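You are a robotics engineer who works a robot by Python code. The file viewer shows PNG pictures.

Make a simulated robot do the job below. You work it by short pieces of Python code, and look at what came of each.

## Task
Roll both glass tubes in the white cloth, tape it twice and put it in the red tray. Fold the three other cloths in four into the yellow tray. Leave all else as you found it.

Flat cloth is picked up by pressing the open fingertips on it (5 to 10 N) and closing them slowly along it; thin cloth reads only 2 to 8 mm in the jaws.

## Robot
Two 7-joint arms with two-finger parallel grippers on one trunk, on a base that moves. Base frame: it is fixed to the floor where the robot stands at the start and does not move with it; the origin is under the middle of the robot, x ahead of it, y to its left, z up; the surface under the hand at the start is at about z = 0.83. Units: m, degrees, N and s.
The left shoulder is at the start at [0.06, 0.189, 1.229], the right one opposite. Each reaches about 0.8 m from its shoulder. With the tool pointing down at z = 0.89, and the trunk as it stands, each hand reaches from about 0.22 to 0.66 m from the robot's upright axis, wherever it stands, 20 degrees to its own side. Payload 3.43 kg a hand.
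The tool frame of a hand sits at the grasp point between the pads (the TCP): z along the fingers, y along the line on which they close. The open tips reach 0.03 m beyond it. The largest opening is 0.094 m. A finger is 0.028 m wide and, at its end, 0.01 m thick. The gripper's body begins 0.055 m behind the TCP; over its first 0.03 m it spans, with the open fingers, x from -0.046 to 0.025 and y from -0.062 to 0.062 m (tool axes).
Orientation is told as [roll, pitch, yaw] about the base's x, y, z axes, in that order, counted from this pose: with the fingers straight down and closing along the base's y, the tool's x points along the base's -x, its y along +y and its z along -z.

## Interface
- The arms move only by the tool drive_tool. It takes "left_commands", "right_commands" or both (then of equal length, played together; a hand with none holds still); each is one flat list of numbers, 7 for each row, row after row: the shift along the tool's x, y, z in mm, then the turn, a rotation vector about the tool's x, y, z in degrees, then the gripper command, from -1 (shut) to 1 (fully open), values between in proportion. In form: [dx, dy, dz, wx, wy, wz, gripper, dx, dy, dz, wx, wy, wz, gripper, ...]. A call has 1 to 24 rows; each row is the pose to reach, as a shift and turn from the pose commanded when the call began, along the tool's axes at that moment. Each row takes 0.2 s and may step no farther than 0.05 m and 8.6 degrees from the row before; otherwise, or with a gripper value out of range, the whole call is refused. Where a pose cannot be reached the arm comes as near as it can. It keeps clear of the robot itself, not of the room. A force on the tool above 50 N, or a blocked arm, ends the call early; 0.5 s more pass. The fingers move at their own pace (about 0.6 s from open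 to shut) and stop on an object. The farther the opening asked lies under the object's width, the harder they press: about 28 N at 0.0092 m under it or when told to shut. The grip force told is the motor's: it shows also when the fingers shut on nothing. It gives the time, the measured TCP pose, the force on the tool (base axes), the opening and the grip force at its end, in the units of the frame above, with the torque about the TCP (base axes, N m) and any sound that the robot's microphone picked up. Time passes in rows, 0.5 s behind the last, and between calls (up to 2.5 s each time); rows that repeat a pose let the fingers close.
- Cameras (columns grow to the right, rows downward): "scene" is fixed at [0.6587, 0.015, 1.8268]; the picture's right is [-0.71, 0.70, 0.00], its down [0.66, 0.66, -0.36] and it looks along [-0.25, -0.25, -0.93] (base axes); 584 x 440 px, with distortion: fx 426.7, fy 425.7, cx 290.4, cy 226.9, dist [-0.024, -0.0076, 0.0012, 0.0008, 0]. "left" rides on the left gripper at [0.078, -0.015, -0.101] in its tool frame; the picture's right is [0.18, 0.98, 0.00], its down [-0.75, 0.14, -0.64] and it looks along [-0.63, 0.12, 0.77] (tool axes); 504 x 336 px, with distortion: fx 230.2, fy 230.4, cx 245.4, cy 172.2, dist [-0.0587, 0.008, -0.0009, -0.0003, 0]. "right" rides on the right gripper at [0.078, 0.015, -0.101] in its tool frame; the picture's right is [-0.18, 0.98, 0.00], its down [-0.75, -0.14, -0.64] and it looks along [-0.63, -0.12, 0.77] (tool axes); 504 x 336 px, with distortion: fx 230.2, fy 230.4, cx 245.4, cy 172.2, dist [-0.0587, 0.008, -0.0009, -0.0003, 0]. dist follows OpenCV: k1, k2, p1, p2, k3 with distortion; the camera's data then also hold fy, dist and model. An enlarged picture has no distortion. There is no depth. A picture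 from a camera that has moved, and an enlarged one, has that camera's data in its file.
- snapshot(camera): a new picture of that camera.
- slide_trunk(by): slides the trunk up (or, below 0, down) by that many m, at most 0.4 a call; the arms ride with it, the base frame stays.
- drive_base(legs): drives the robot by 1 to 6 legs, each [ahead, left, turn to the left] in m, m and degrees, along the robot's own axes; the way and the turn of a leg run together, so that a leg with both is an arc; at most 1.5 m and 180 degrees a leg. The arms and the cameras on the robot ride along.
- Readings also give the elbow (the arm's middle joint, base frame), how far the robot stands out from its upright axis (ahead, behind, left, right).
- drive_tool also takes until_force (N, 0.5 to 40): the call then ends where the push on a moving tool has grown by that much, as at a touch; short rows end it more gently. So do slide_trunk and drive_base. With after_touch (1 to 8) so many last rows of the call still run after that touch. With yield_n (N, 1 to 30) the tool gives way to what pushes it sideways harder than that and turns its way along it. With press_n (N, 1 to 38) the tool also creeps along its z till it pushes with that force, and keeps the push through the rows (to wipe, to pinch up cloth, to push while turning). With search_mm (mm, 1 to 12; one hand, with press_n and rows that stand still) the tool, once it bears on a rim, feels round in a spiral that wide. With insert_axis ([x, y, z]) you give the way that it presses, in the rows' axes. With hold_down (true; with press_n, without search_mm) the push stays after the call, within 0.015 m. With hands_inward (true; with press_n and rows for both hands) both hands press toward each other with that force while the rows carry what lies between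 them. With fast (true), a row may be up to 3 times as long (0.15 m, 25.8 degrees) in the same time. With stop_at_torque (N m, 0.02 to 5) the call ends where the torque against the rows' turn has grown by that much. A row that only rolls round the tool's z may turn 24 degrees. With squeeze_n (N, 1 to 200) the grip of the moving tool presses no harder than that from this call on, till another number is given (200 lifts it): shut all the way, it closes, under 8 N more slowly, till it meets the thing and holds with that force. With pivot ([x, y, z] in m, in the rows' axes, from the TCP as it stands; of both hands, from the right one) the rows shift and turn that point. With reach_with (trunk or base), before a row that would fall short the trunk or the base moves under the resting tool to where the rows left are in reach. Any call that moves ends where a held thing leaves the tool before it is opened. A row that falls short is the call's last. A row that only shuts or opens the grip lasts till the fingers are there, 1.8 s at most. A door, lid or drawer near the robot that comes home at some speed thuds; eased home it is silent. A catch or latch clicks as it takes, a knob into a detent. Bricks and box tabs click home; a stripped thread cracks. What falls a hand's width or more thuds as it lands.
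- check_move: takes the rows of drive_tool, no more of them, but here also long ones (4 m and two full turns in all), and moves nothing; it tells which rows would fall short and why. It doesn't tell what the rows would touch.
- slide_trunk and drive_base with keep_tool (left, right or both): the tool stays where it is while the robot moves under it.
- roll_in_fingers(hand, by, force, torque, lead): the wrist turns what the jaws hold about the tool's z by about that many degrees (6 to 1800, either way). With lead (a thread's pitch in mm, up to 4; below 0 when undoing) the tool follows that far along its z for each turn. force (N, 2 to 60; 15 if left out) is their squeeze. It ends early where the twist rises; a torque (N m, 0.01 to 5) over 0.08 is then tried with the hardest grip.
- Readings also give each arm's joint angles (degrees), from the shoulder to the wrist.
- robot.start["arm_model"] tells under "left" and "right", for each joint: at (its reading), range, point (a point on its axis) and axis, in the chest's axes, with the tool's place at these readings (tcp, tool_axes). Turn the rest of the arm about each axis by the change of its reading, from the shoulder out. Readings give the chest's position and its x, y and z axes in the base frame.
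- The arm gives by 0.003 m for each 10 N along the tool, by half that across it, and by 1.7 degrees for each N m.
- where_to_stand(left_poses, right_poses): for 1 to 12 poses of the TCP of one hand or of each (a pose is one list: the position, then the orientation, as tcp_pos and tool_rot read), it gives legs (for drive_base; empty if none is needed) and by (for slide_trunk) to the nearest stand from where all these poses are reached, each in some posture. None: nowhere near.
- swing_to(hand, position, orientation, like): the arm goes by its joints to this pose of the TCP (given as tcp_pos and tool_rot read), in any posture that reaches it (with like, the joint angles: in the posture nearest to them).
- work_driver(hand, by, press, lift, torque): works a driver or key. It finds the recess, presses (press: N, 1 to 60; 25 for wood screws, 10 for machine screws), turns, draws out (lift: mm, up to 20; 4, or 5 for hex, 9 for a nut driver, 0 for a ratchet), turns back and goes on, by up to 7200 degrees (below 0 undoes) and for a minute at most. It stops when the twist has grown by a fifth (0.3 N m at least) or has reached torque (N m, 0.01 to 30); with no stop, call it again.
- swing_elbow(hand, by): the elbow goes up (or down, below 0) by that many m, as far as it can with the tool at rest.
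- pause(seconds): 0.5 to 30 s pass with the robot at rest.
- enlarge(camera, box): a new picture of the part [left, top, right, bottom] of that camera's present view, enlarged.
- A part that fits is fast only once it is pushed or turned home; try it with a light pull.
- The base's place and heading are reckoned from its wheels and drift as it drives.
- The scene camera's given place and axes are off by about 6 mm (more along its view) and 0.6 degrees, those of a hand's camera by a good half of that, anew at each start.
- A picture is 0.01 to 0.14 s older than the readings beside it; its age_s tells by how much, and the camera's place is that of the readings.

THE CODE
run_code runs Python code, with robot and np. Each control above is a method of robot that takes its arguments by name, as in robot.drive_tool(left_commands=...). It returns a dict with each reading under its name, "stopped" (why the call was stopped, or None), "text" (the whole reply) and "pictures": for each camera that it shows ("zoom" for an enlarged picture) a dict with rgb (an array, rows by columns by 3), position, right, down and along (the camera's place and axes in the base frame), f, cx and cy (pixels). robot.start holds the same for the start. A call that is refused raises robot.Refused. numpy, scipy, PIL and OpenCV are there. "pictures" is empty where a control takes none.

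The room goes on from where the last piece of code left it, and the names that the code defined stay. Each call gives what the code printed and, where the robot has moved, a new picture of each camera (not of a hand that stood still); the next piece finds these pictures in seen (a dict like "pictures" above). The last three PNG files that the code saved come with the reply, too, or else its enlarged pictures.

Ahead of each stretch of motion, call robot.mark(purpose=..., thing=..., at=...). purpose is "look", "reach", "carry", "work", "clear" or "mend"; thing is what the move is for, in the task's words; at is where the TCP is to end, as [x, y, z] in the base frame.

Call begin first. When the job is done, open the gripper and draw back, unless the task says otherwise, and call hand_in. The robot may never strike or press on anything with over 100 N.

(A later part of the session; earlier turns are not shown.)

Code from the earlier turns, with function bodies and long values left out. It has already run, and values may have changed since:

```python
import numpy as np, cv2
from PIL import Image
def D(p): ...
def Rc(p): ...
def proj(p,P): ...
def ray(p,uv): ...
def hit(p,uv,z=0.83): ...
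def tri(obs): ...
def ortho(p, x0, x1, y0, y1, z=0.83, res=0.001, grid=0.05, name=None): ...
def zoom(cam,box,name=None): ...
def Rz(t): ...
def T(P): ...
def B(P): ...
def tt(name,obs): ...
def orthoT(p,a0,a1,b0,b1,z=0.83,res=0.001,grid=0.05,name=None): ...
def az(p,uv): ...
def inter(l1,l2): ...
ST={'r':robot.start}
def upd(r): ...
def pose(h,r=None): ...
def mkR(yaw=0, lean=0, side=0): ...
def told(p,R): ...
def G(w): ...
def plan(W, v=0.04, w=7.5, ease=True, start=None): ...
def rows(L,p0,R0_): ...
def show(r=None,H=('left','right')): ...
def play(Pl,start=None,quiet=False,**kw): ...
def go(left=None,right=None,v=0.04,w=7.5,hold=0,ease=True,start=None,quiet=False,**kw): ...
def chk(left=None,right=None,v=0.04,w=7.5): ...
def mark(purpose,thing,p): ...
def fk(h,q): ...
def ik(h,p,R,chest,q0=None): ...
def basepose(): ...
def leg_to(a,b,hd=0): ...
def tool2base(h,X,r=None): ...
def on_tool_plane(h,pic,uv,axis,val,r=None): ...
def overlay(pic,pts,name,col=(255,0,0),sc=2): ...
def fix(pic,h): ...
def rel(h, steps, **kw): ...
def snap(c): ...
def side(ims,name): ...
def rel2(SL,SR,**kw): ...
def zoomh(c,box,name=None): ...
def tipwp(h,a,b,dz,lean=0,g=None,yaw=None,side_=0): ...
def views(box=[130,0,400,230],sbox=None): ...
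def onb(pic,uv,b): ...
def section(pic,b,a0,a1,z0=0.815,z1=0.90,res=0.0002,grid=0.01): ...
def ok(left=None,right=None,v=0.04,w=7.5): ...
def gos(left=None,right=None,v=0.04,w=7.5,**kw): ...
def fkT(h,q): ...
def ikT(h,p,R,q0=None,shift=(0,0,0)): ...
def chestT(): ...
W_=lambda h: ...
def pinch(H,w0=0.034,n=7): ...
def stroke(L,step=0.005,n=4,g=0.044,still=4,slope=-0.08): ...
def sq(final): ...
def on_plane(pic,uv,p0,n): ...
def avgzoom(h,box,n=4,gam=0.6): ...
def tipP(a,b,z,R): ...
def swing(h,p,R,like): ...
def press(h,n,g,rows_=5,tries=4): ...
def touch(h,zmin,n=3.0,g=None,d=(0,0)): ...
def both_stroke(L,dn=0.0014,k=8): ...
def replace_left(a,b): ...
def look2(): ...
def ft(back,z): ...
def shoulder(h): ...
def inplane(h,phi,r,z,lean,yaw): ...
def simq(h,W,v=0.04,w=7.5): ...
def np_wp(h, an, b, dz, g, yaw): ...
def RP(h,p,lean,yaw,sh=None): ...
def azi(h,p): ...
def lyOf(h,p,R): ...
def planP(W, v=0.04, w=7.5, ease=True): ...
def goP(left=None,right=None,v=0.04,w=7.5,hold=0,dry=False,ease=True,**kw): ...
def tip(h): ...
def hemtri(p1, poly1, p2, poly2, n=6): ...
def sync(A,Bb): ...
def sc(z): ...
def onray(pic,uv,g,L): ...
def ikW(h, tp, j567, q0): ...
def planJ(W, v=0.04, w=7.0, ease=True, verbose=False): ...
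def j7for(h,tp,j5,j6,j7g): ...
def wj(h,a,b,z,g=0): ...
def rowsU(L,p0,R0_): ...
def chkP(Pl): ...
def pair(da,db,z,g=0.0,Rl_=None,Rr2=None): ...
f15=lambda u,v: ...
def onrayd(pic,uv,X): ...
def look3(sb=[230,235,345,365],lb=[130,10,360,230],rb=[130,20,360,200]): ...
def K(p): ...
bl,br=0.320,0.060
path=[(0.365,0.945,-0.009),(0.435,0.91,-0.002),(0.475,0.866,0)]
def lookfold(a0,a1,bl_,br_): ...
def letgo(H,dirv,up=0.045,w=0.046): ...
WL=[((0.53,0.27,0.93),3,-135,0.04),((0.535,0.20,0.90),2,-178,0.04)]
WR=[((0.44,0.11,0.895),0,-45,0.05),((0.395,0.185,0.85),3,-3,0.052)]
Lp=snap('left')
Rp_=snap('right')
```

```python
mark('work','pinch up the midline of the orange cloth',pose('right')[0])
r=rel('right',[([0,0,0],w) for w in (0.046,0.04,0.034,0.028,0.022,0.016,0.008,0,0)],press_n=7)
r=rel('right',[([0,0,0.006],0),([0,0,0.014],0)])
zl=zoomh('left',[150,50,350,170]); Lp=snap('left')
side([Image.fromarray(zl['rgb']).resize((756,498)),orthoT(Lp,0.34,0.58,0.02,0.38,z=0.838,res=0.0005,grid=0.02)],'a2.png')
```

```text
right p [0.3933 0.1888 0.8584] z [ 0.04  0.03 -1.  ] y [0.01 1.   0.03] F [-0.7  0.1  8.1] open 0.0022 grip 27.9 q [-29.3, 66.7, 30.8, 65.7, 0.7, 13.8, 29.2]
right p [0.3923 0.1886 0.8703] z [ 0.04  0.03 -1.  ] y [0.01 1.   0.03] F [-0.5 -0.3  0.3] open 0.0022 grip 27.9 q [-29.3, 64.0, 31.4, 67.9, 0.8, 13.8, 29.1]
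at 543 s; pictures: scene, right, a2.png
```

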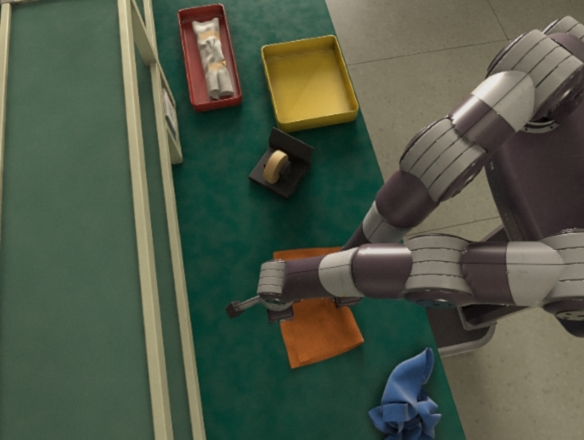

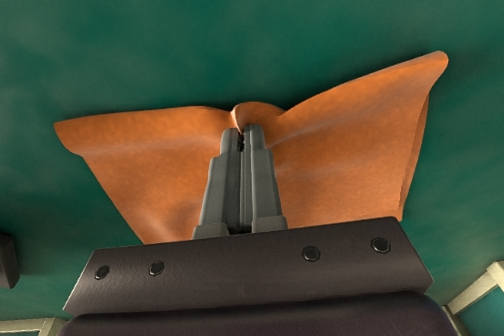

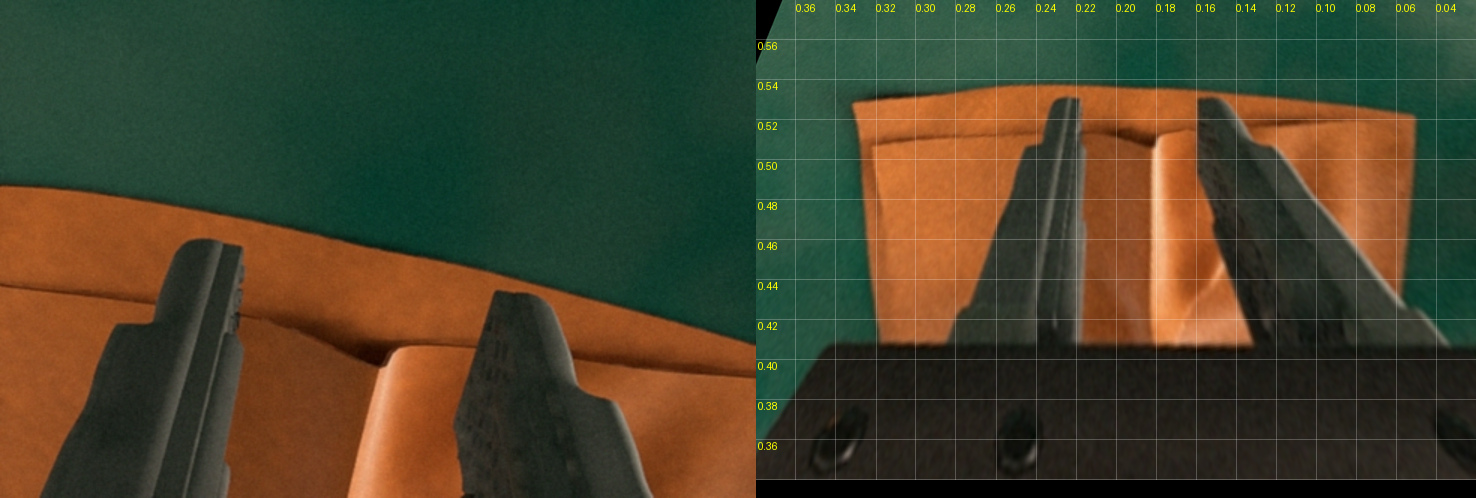

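```python
w=tipwp('left',0.5305,0.191,0.012,0,0.044,-180,0)
mark('reach','the lower layer of the orange cloth',w[0])
gos(left=[w],v=0.02)
r=rel('left',[([0,0,0],0.044)]*6,press_n=7,squeeze_n=200); print(tip('left'))
zl=zoomh('left',[150,50,350,170]); Lp=snap('left')
side([Image.fromarray(zl['rgb']).resize((756,498)),orthoT(Lp,0.48,0.56,0.13,0.25,z=tip('left')[2],res=0.00017,grid=0.01)],'a2.png')
```

```text
2 rows: every row is in reach
left p [0.5303 0.1906 0.8758] z [ 0.  0. -1.] y [-0. -1. -0.] F [-0.4  0.1  0.4] open 0.044 grip 0.0 q [-18.7, 90.3, 11.1, 31.0, -0.4, 47.6, -160.9]
left p [0.5309 0.191  0.8667] z [ 0.  0. -1.] y [-0. -1.  0.] F [-0.9  0.3  7.4] open 0.044 grip 0.1 q [-18.5, 94.2, 8.7, 28.3, 0.0, 48.8, -161.3]
[0.5309 0.191  0.8367]
at 546 s; pictures: scene, left, a2.png
```

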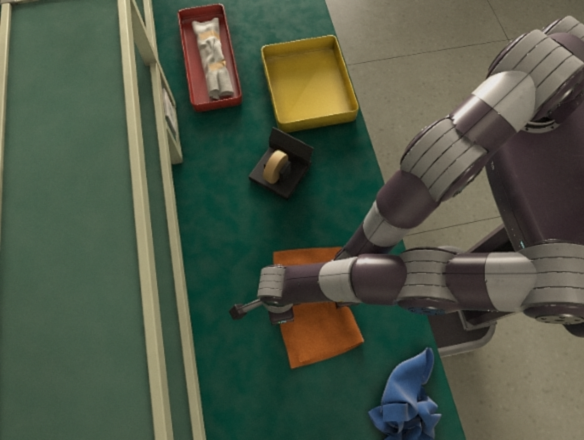

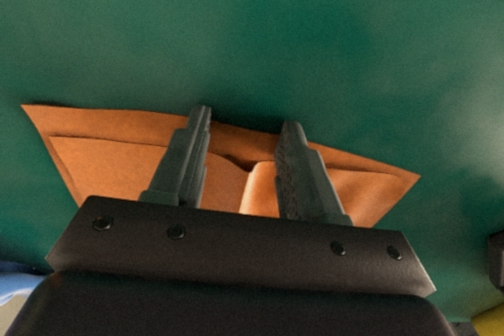

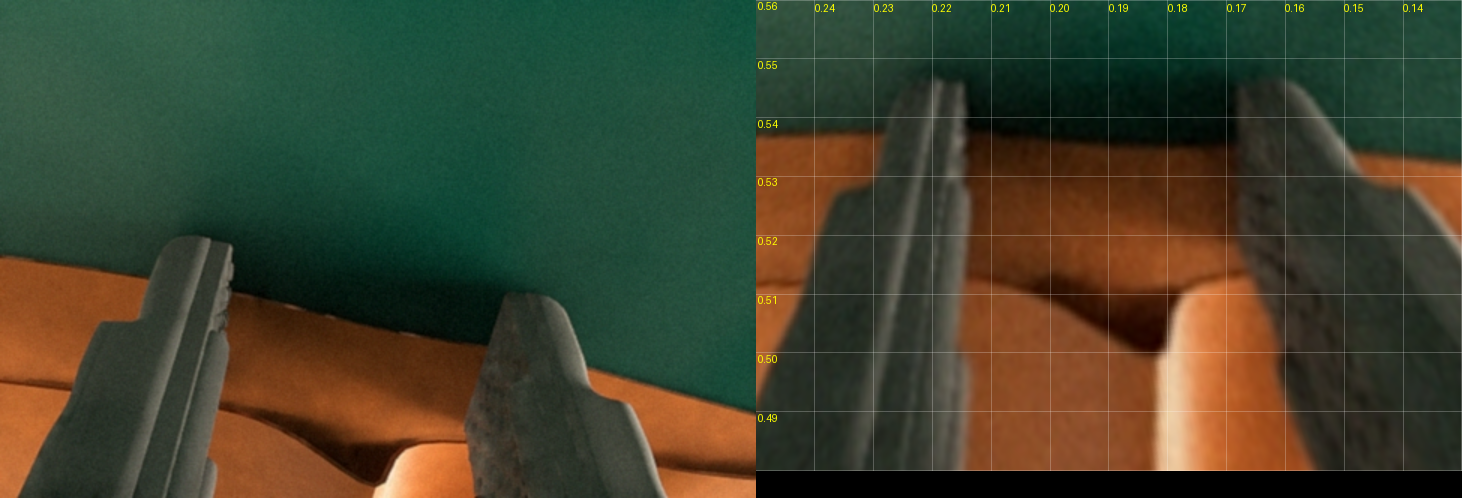

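```python
mark('work','pinch up the midline of the orange cloth',pose('left')[0])
r=rel('left',[([0,0,0],w) for w in (0.039,0.034,0.029,0.024,0.019,0.014,0.007,0,0)],press_n=7)
z1=zoomh('left',[150,50,350,170])
side([Image.fromarray(z1['rgb']).resize((756,498)),orthoT(snap('left'),0.34,0.58,0.02,0.38,z=0.838,res=0.0005,grid=0.02)],'a1.png')
if r['left_opening']>0.0012 and r['left_grasp_force']>3:
    mark('work','fold the orange cloth a second time',pose('left')[0]+[0,0,0.2])
    r=rel2([([0,0,z],0) for z in (0.008,0.022,0.042,0.06)],[([0,0,z],0) for z in (0.003,0.012,0.03,0.048)])
    zl=zoomh('left',[130,20,370,190]); zr=zoomh('right',[120,20,360,190])
    side([Image.fromarray(z['rgb']).resize((756,498)) for z in (zl,zr)],'a2.png')
```

```text
left p [0.5312 0.1908 0.8666] z [ 0. -0. -1.] y [ 0. -1.  0.] F [-0.5 -0.3  7.5] open 0.0024 grip 21.7 q [-18.5, 94.0, 8.8, 28.5, 0.1, 48.5, -161.2]
left p [0.5303 0.1911 0.924 ] z [ 0.  0. -1.] y [ 0. -1.  0.] F [-0.5  0.   0.1] open 0.0024 grip 21.7 q [-18.6, 77.8, 16.2, 39.9, 0.0, 45.9, -161.0]
right p [0.3925 0.1886 0.9181] z [ 0.04  0.03 -1.  ] y [0.01 1.   0.03] F [-0.1 -0.3 -0.2] open 0.0022 grip 28.1 q [-29.3, 55.0, 32.2, 74.4, 0.7, 15.5, 29.3]
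at 560 s; pictures: scene, right, left, a1.png, a2.png
```

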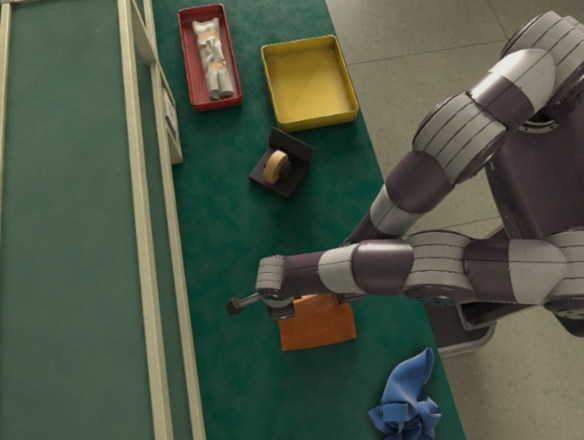

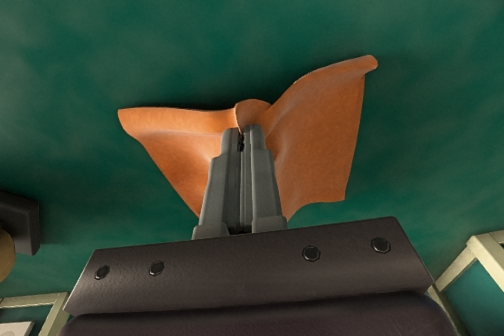

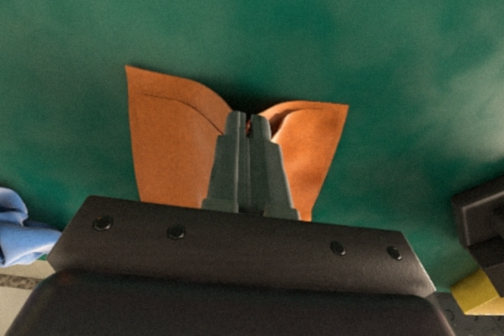

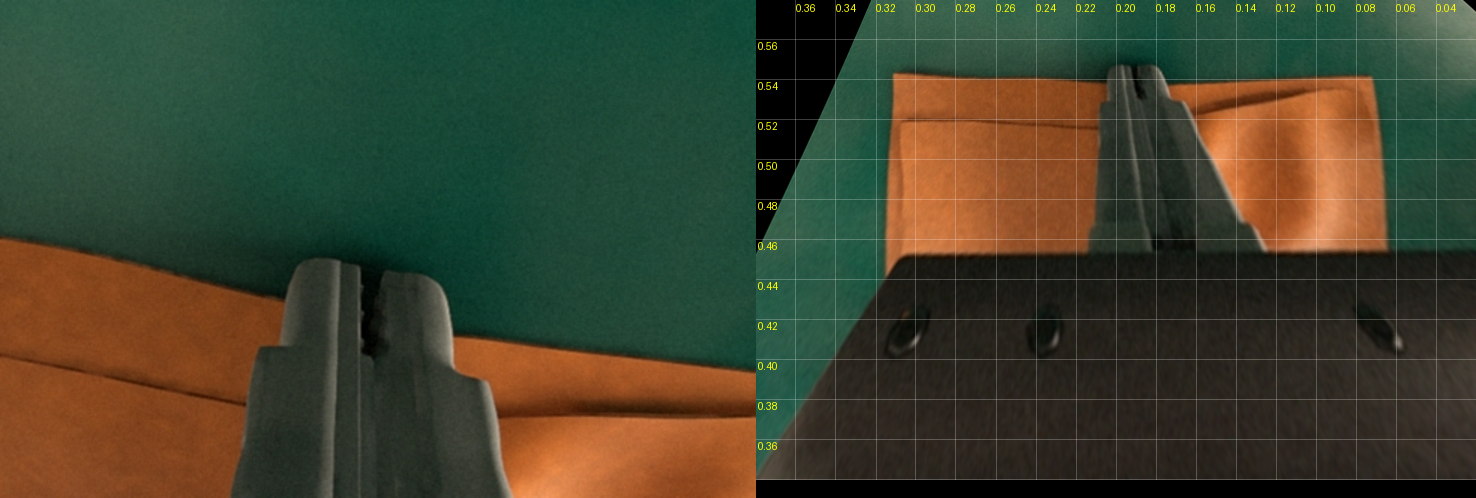

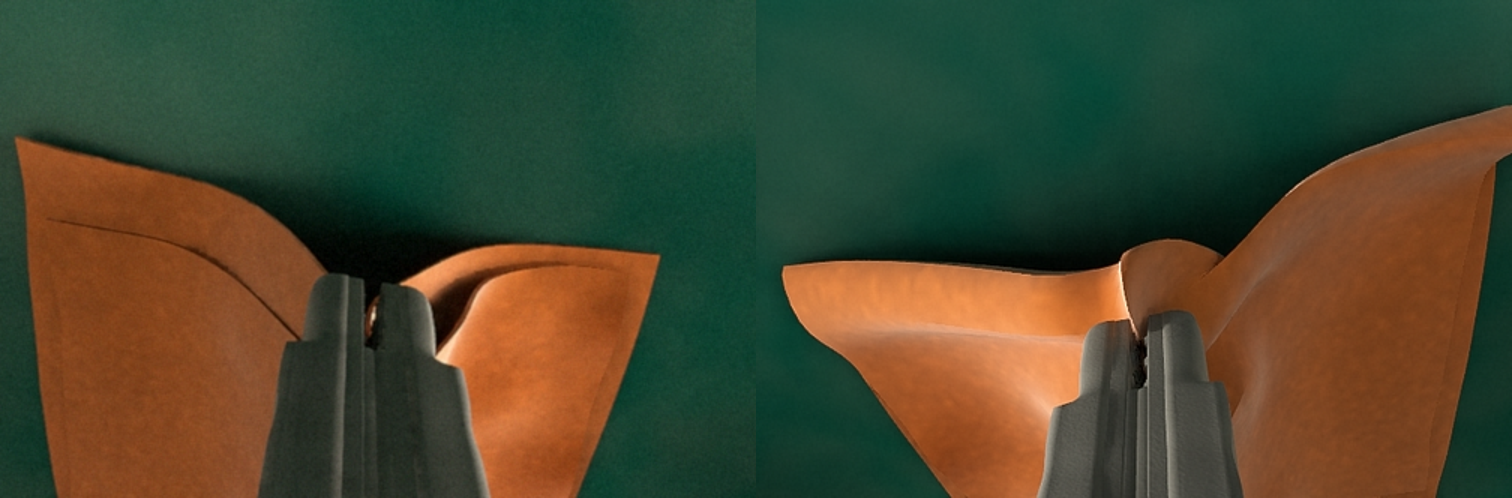

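```python
tl,tr=tip('left'),tip('right'); Rl=pose('left')[1]; Rr_=pose('right')[1]; print(tl,tr)
Rl0=mkR(-180,0); Rr0=mkR(0,0)
P=[pair(0,0,0.945),pair(-0.015,-0.005,0.995),pair(-0.05,-0.015,1.045,0,Rl0,Rr0),pair(-0.085,-0.02,1.06,0,Rl0,Rr0)]
gos(left=[p[0] for p in P],right=[p[1] for p in P],v=0.025)
```

```text
[0.5303 0.1911 0.894 ] [0.3938 0.1895 0.8881]
10 rows: every row is in reach
left p [0.4446 0.1709 1.095 ] z [-0.  0. -1.] y [-0. -1. -0.] F [-1.2  0.2  0.3] open 0.0024 grip 21.7 q [-24.4, 35.3, 28.1, 73.6, -0.1, 43.2, -155.6]
right p [0.3069 0.1704 1.0858] z [ 0.01 -0.   -1.  ] y [ 0.  1. -0.] F [ 0.3 -0.1  0.4] open 0.0022 grip 28.6 q [-34.0, 18.4, 33.8, 104.4, -0.9, 23.1, 34.8]
at 564 s; pictures: scene, right, left
```

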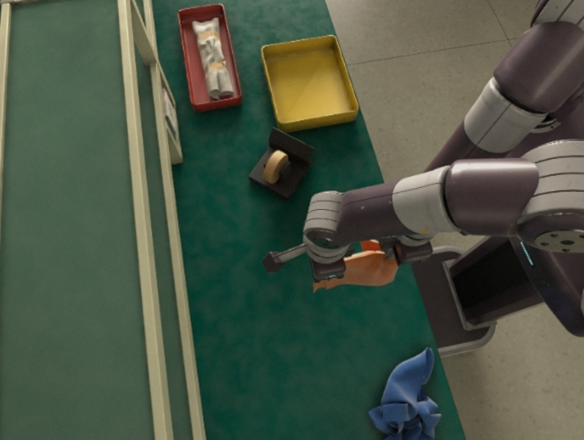

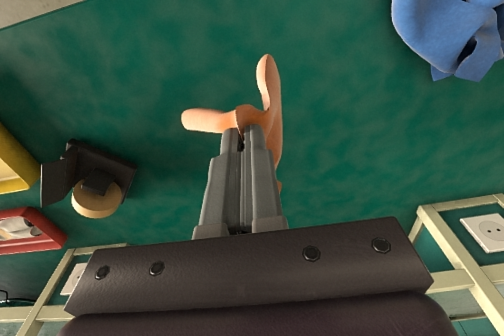

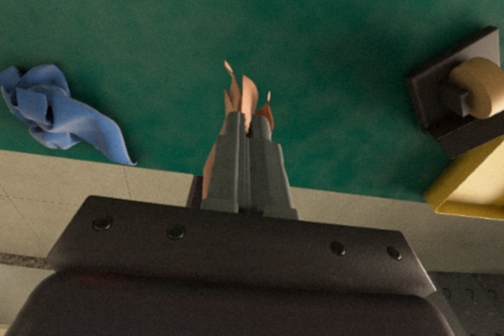

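```python
zs,zl,zr=look3([295,230,430,330],[170,20,330,190],[160,0,330,190])
```

```text
at 564 s; pictures: a2.png, a1.png
```

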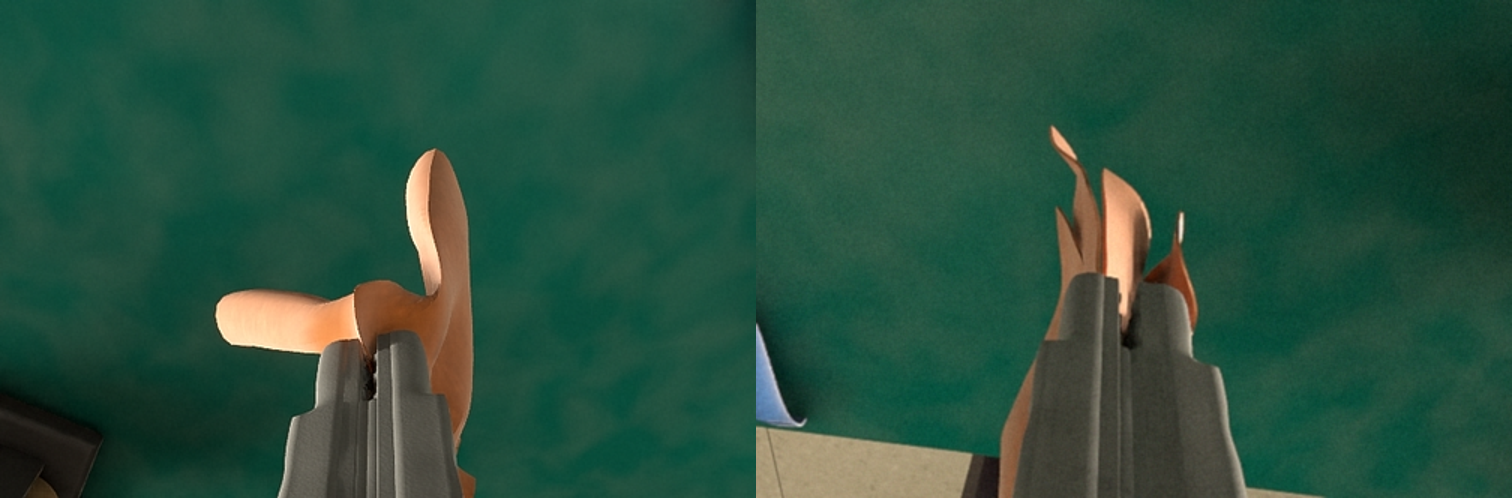

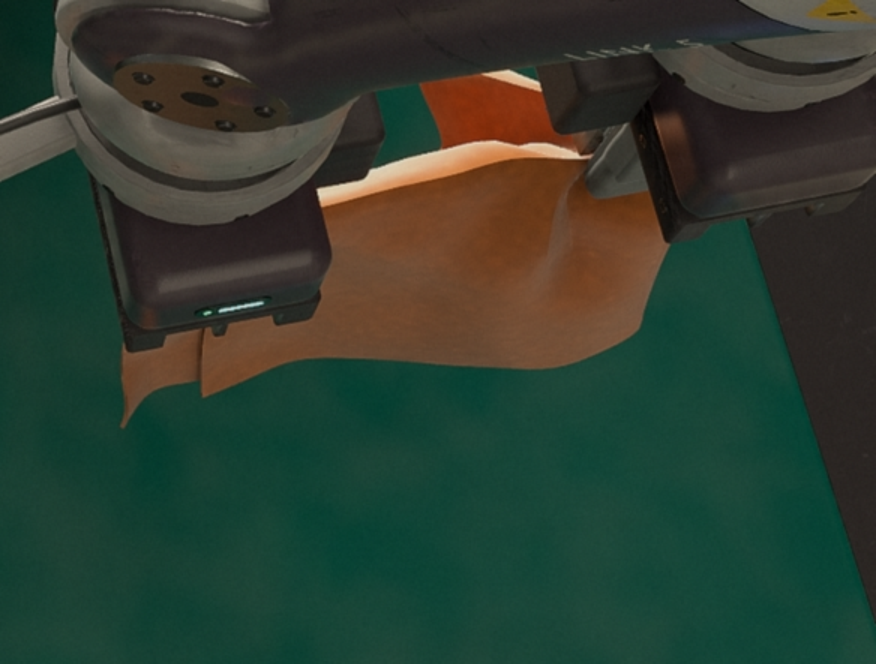

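```python
mark('carry','the folded orange cloth to the yellow tray',[0.405,-0.35,0.87])
lg=leg_to(-0.075,-0.42,0); print(lg)
r=upd(robot.drive_base(legs=[lg])); show(r); print(basepose())
Lp=snap('left'); Rp_=snap('right')
side([orthoT(Lp,0.18,0.50,-0.62,-0.22,z=0.883,res=0.0006,grid=0.02),orthoT(Rp_,0.18,0.50,-0.62,-0.22,z=0.876,res=0.0006,grid=0.02)],'a2.png')
```

```text
[-0.036311380442701886, -0.5912479414923445, 0.23773618087398773]
left p [ 0.4049 -0.426   1.095 ] z [-0.  0. -1.] y [ 0. -1. -0.] F [-1.   0.1  0.3] open 0.0024 grip 22.1 q [-24.4, 35.3, 28.1, 73.6, -0.1, 43.2, -155.6]
right p [ 0.2671 -0.4272  1.0859] z [ 0.01 -0.   -1.  ] y [-0.  1. -0.] F [ 0.3 -0.3  0.3] open 0.0022 grip 28.1 q [-34.1, 18.3, 33.8, 104.5, -0.9, 23.1, 34.8]
(array([-0.0777, -0.426 ]), np.float64(0.06226381912601653))
at 568 s; pictures: scene, right, left, a2.png
```

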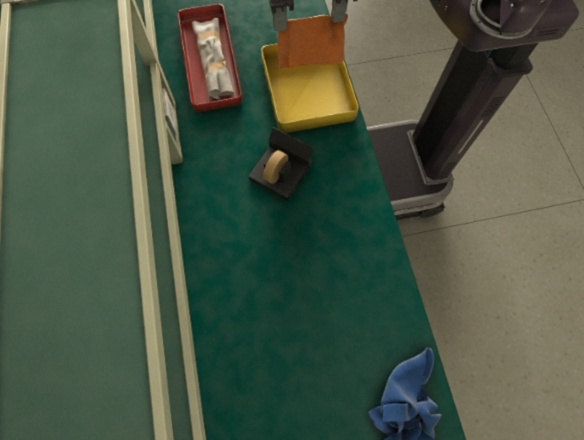

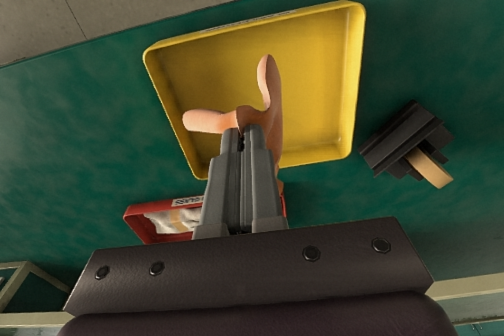

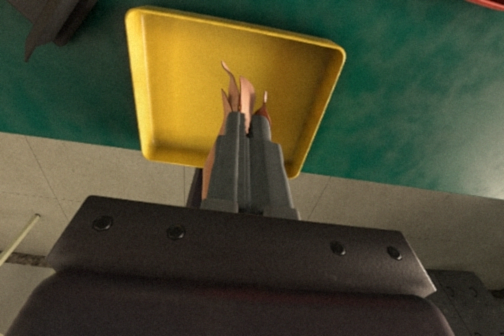

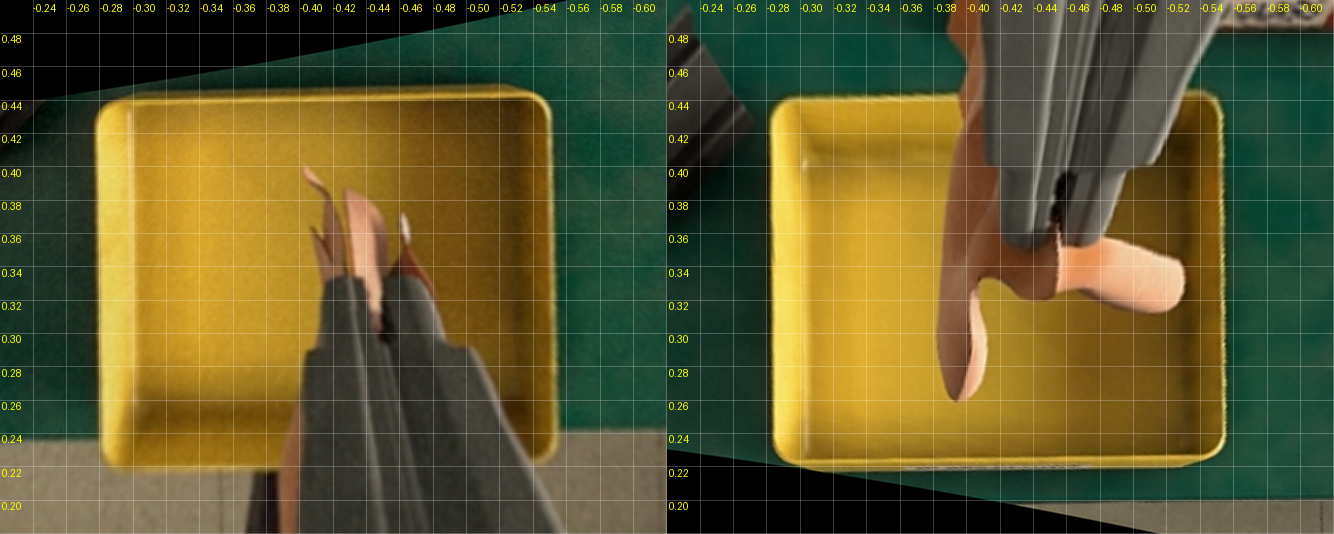

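```python
import inspect
show()
```

```text
left p [ 0.4049 -0.426   1.095 ] z [-0.  0. -1.] y [ 0. -1. -0.] F [-1.   0.1  0.3] open 0.0024 grip 22.1 q [-24.4, 35.3, 28.1, 73.6, -0.1, 43.2, -155.6]
right p [ 0.2671 -0.4272  1.0859] z [ 0.01 -0.   -1.  ] y [-0.  1. -0.] F [ 0.3 -0.3  0.3] open 0.0022 grip 28.1 q [-34.1, 18.3, 33.8, 104.5, -0.9, 23.1, 34.8]
at 568 s; pictures: none, as the robot has not moved
```

```python
S=sc(snap('scene')); Lp=snap('left'); Rp_=snap('right')
Image.fromarray(S['rgb']).resize((1168,880)).save('a1.png')
side([Image.fromarray(Lp['rgb']).resize((756,504)),Image.fromarray(Rp_['rgb']).resize((756,504))],'a2.png')
```

```text
at 570 s; pictures: a1.png, a2.png
```

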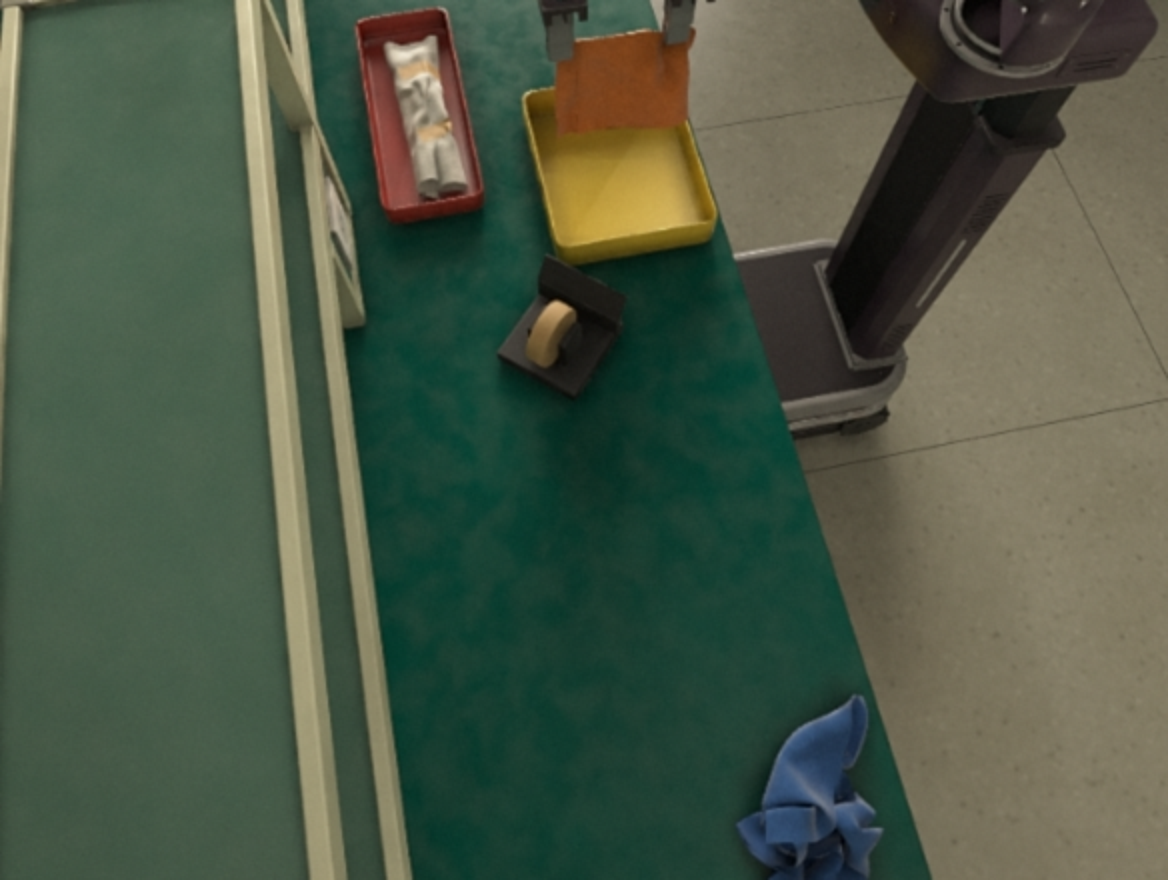

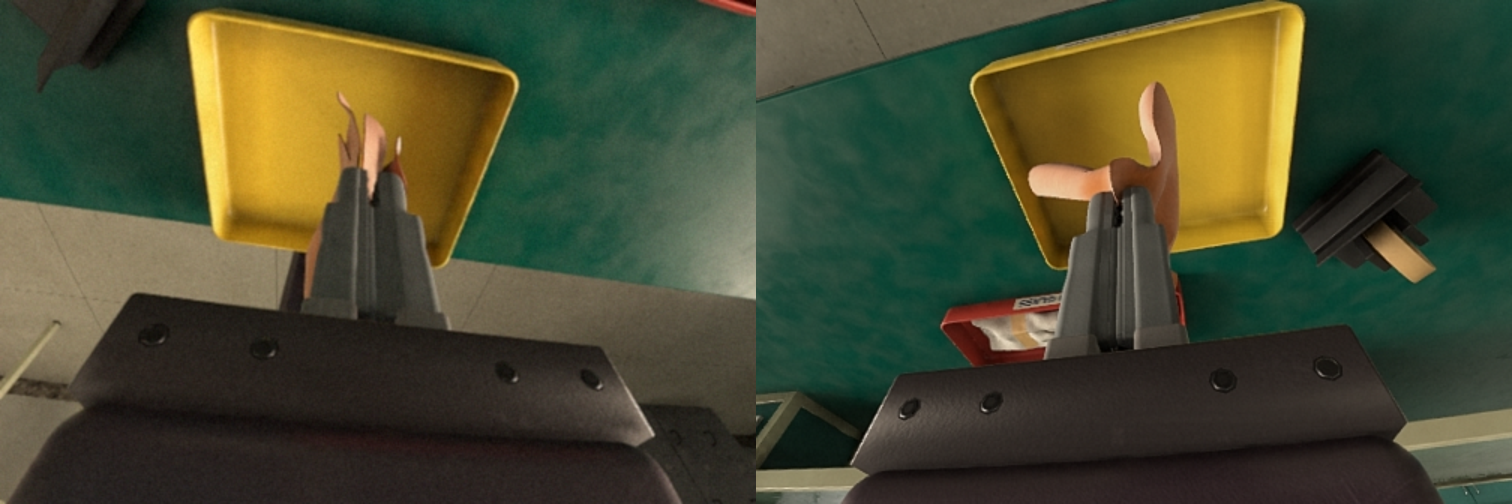

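```python
tl=tip('left'); tr=tip('right'); Rl=pose('left')[1]; Rr_=pose('right')[1]
print(tl,tr)
path=[(0.003,-0.046,1.0),(0.003,-0.052,0.962),(0.003,-0.035,0.935),(0.003,-0.005,0.905),(0.003,0.03,0.878)]
W=[pair(*x) for x in path]
mark('carry','orange cloth',W[-1][0][0])
r=gos(left=[w[0] for w in W],right=[w[1] for w in W],v=0.022)
zs,zl,zr=look3([240,10,380,140],[100,0,400,200],[100,0,400,200])
```

```text
[ 0.4047 -0.4259  1.065 ] [ 0.2673 -0.4273  1.0559]
12 rows: left hand would fall short: row 9 (row 9: the arm would meet the other arm; short by 0.012 m and 0.0 degrees; the last pose is in reach with the trunk moved by -0.05 m; with reach_with the robot looks for a place from which the rows are in reach)
Traceback (most recent call last):
  File "code249", line 6, in <module>
    r=gos(left=[w[0] for w in W],right=[w[1] for w in W],v=0.022)
  File "code30", line 5, in gos
    if not ok(left,right,v,w): raise RuntimeError('not in reach, nothing moved')
                               ^^^^^^^^^^^^^^^^^^^^^^^^^^^^^^^^^^^^^^^^^^^^^^^^^
RuntimeError: not in reach, nothing moved
at 570 s; pictures: scene
```

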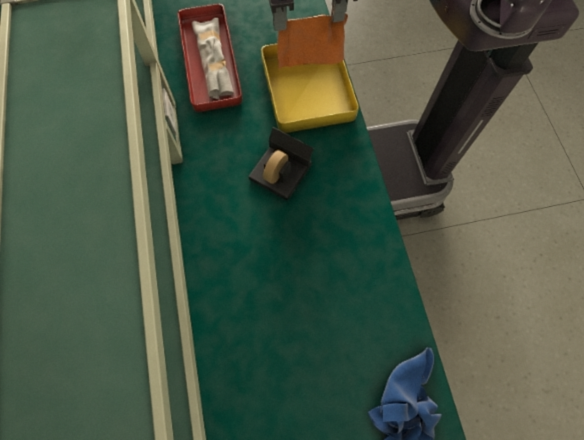

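```python
for dz in (0.06,0.095):
    path=[(0.003,-0.052,0.962+dz),(0.003,-0.035,0.935+dz),(0.003,-0.005,0.905+dz),(0.003,0.03,0.878+dz),(0.003,0.075,0.85+dz),(0.003,0.08,0.845+dz)]
    W=[pair(*x) for x in path]
    print(dz, ok([w[0] for w in W],[w[1] for w in W],0.022,7.5))
print(ST['r'].keys())
print(ST['r']['text'])
```

```text
13 rows: left hand would fall short: row 10 (row 10: the arm would meet the other arm; short by 0.012 m and 0.0 degrees; another posture of the arm reaches the last pose; with reach_with the robot looks for a place from which the rows are in reach)
0.06 False
12 rows: every row is in reach
0.095 True
dict_keys(['stopped', 'text', 'time', 'left_tcp_pos', 'left_tool_rot', 'left_wrist_force', 'left_ft_torque', 'left_opening', 'left_grasp_force', 'left_joint angles', 'left_elbow', 'right_tcp_pos', 'right_tool_rot', 'right_wrist_force', 'right_ft_torque', 'right_opening', 'right_grasp_force', 'right_joint angles', 'right_elbow', 'trunk travel left (down, up)', 'robot x, y, heading', 'stands out', 'chest position', 'chest axes', 'pictures'])
time: 567.8
left_tcp_pos: [0.1079, -0.5777, 1.095]
left_tool_rot: [-0.1, -0.2, 147.2]
left_wrist_force: [-0.8, 0.6, 0.3]
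left_ft_torque: [-0.05, -0.02, -0.03]
left_opening: 0.0024
left_grasp_force: 22.1
left_joint angles: [-24.4, 35.3, 28.1, 73.6, -0.1, 43.2, -155.6]
left_elbow: [-0.0069, -0.401, 1.475]
right_tcp_pos: [-0.0083, -0.5038, 1.0859]
right_tool_rot: [-0.1, -0.3, -32.8]
right_wrist_force: [0.1, -0.4, 0.3]
right_ft_torque: [-0.04, -0.11, -0.02]
right_opening: 0.0022
right_grasp_force: 28.1
right_joint angles: [-34.1, 18.3, 33.8, 104.5, -0.9, 23.1, 34.8]
right_elbow: [-0.1501, -0.5039, 1.5261]
trunk travel left (down, up): [-0.877, 0.113]
robot x, y, heading: [-0.297, -0.3151, -32.9]
stands out: [0.58, 0.26, 0.28, 0.28]
chest position: [-0.2928, -0.319, 1.3052]
chest axes: [[0.8405, -0.5419, -0.0016], [0.5419, 0.8405, 0.0006], [0.001, -0.0014, 1.0]]
at 570 s; pictures: scene
```

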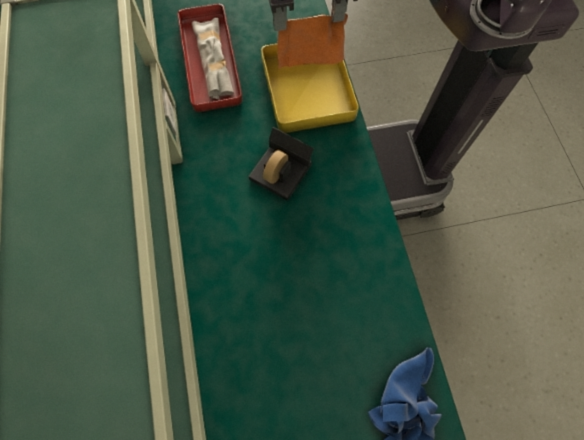

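```python
mark('carry','orange cloth',pair(0.003,0.03,0.878)[0][0])
W=[pair(0.003,-0.05,1.058)]
r=gos(left=[w[0] for w in W],right=[w[1] for w in W],v=0.025)
r=upd(robot.slide_trunk(by=-0.095)); show(r)
path=[(0.003,-0.035,0.935),(0.003,-0.005,0.905),(0.003,0.03,0.878)]
W=[pair(*x) for x in path]
r=gos(left=[w[0] for w in W],right=[w[1] for w in W],v=0.02)
zs,zl,zr=look3([240,10,380,140],[100,0,400,200],[100,0,400,200])
```

```text
4 rows: every row is in reach
left p [ 0.409  -0.475   1.0914] z [-0.01  0.   -1.  ] y [ 0. -1. -0.] F [-0.7  0.4  0.2] open 0.0024 grip 22.4 q [-29.5, 41.2, 24.9, 67.0, 0.0, 47.0, -150.5]
right p [ 0.2712 -0.4767  1.0842] z [ 0.01 -0.   -1.  ] y [-0.  1. -0.] F [-0.2 -0.2  0.1] open 0.0022 grip 27.4 q [-26.1, 15.4, 35.6, 108.6, -0.7, 20.2, 26.8]
left p [ 0.4082 -0.4747  0.9973] z [-0.01  0.   -1.  ] y [ 0. -1. -0.] F [-0.5  0.2  0.2] open 0.0024 grip 21.2 q [-29.5, 41.2, 24.8, 67.2, 0.0, 47.1, -150.5]
right p [ 0.2702 -0.4765  0.9899] z [ 0.01 -0.   -1.  ] y [-0.  1. -0.] F [0.4 0.  0.3] open 0.0022 grip 27.8 q [-26.1, 15.1, 36.0, 108.4, -0.7, 20.3, 26.8]
7 rows: every row is in reach
left p [ 0.4084 -0.3958  0.911 ] z [-0.  0. -1.] y [ 0. -1. -0.] F [-0.2  0.1  0.1] open 0.0024 grip 21.7 q [-20.8, 45.0, 31.8, 70.3, -0.2, 33.1, -159.0]
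right p [ 0.2706 -0.3971  0.9031] z [ 0.01 -0.   -1.  ] y [-0.  1. -0.] F [-0.5 -0.5  0.3] open 0.0022 grip 28.2 q [-37.6, 33.8, 37.7, 92.9, -1.2, 15.4, 38.8]
at 576 s; pictures: scene, right, left, a2.png, a1.png
```

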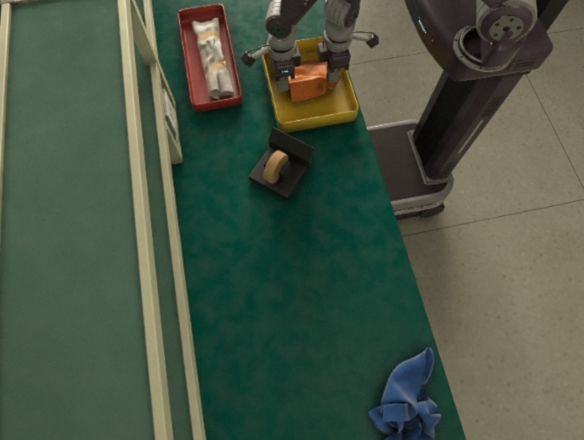

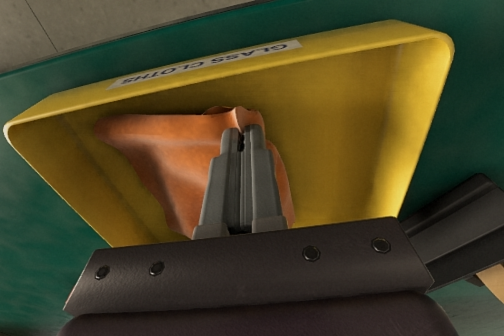

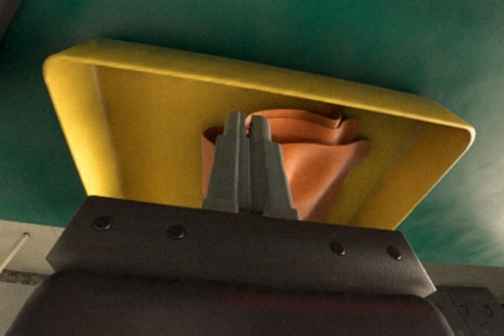

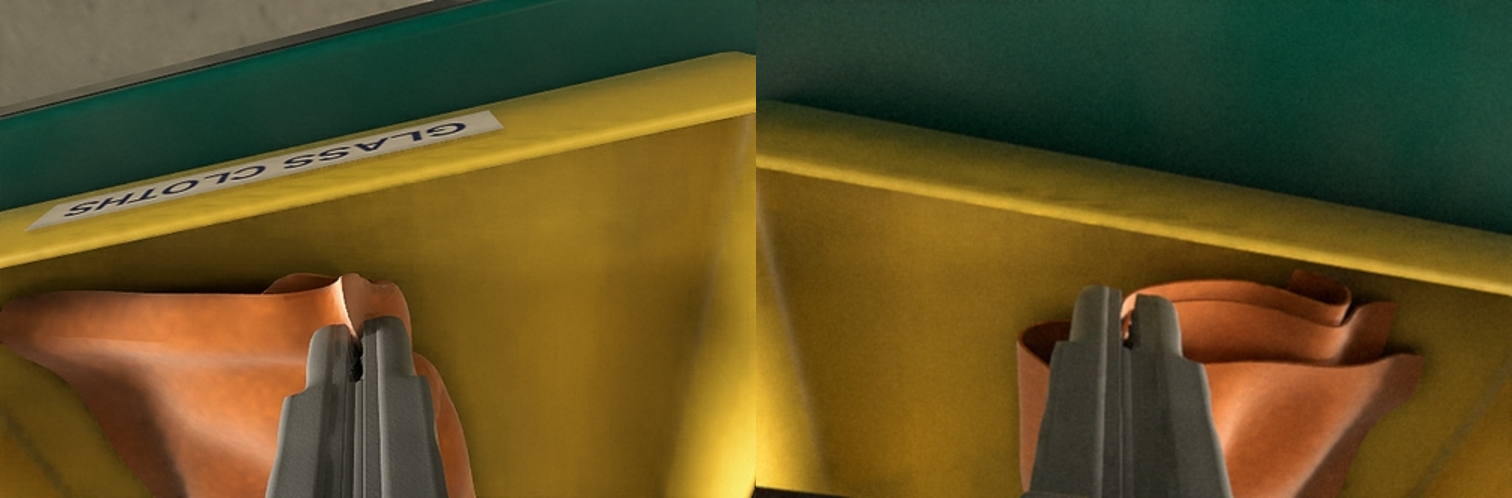

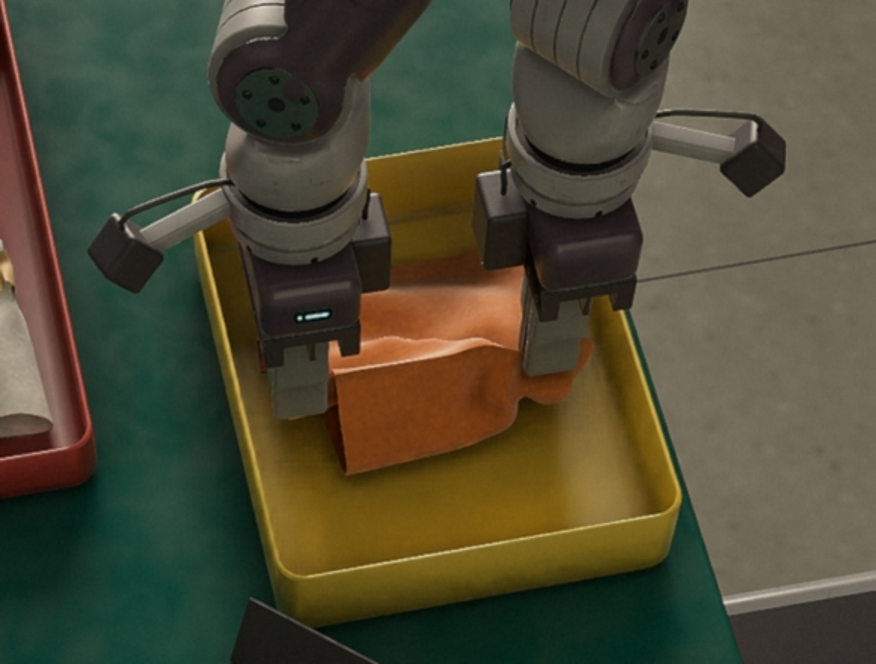

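```python
path=[(0.003,0.06,0.862),(0.003,0.085,0.852)]
W=[pair(*x) for x in path]
mark('carry','orange cloth',W[-1][0][0])
r=gos(left=[w[0] for w in W],right=[w[1] for w in W],v=0.015)
zs,zl,zr=look3([240,20,380,140],[180,50,450,230],[50,50,320,230])
```

```text
6 rows: every row is in reach
left p [ 0.4081 -0.3417  0.8862] z [-0.  0. -1.] y [ 0. -1. -0.] F [-0.2  0.2  0.5] open 0.0024 grip 21.6 q [-14.2, 45.8, 34.3, 71.7, -0.2, 28.3, -165.6]
right p [ 0.2699 -0.3429  0.8772] z [ 0.01 -0.   -1.  ] y [-0.  1. -0.] F [-0.2 -0.   1.3] open 0.0022 grip 28.5 q [-44.0, 42.7, 34.9, 83.5, -1.2, 18.7, 45.1]
at 578 s; pictures: scene, right, left, a2.png, a1.png
```

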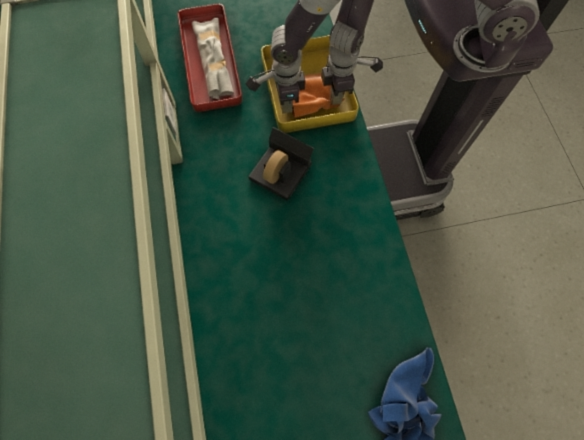

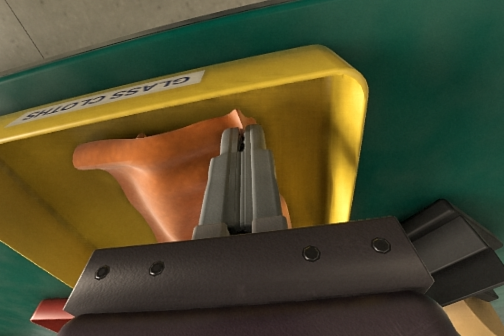

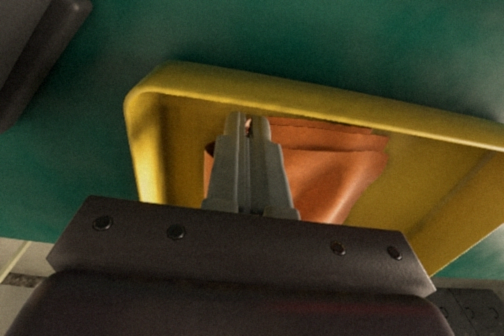

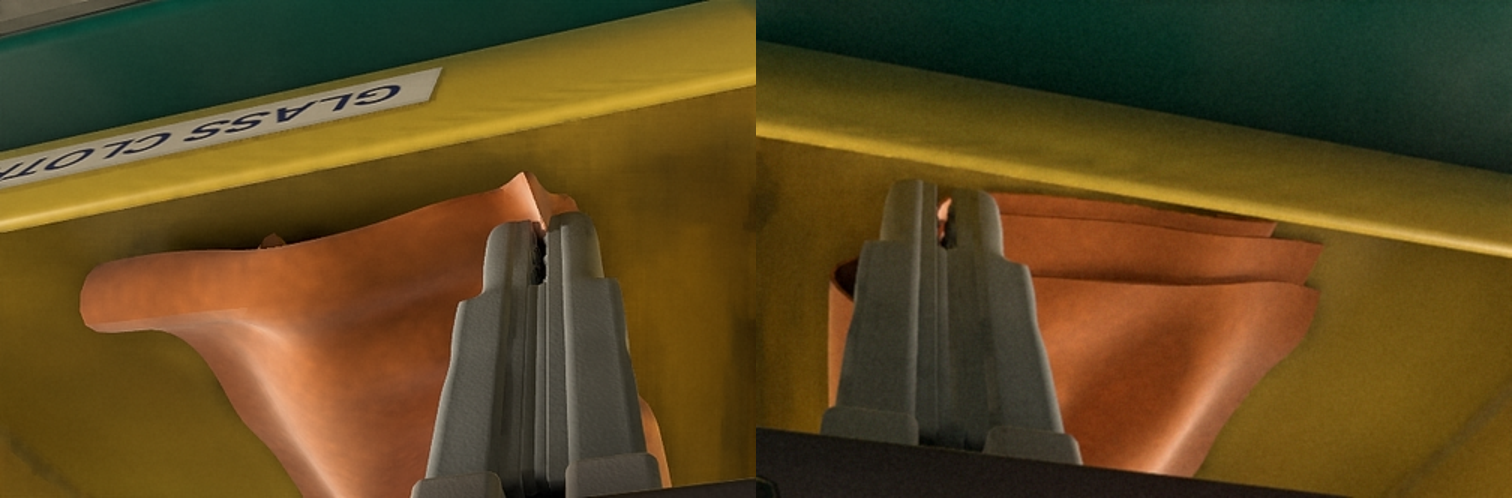

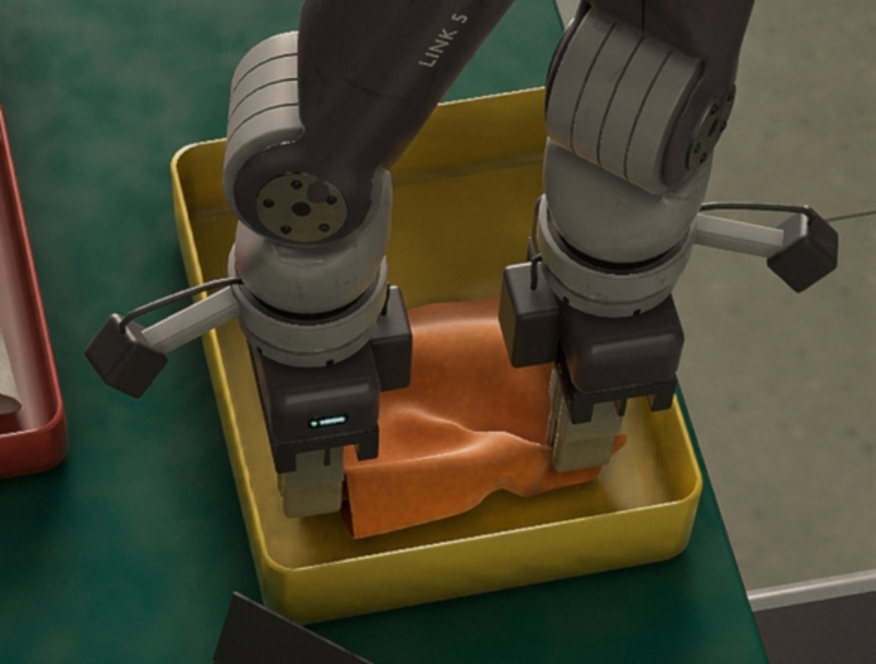

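```python
mark('clear','orange cloth',pose('left')[0]+[0,0.012,0.07])
r=letgo(('left','right'),[0,1,0],up=0.06,w=0.034)
zs,zl,zr=look3([240,20,380,140],[130,30,450,240],[50,30,370,240])
```

```text
left p [ 0.4074 -0.3295  0.9461] z [-0. -0. -1.] y [ 0. -1.  0.] F [-0.4  0.1  0.4] open 0.0343 grip 0.0 q [-12.5, 36.4, 33.3, 77.5, 0.1, 33.0, -167.5]
right p [ 0.2695 -0.33    0.9378] z [ 0.01 -0.   -1.  ] y [-0.  1. -0.] F [-0.4 -0.3  0.1] open 0.0341 grip 0.1 q [-45.3, 34.6, 32.2, 87.2, -0.9, 25.7, 46.1]
at 580 s; pictures: scene, right, left, a2.png, a1.png
```

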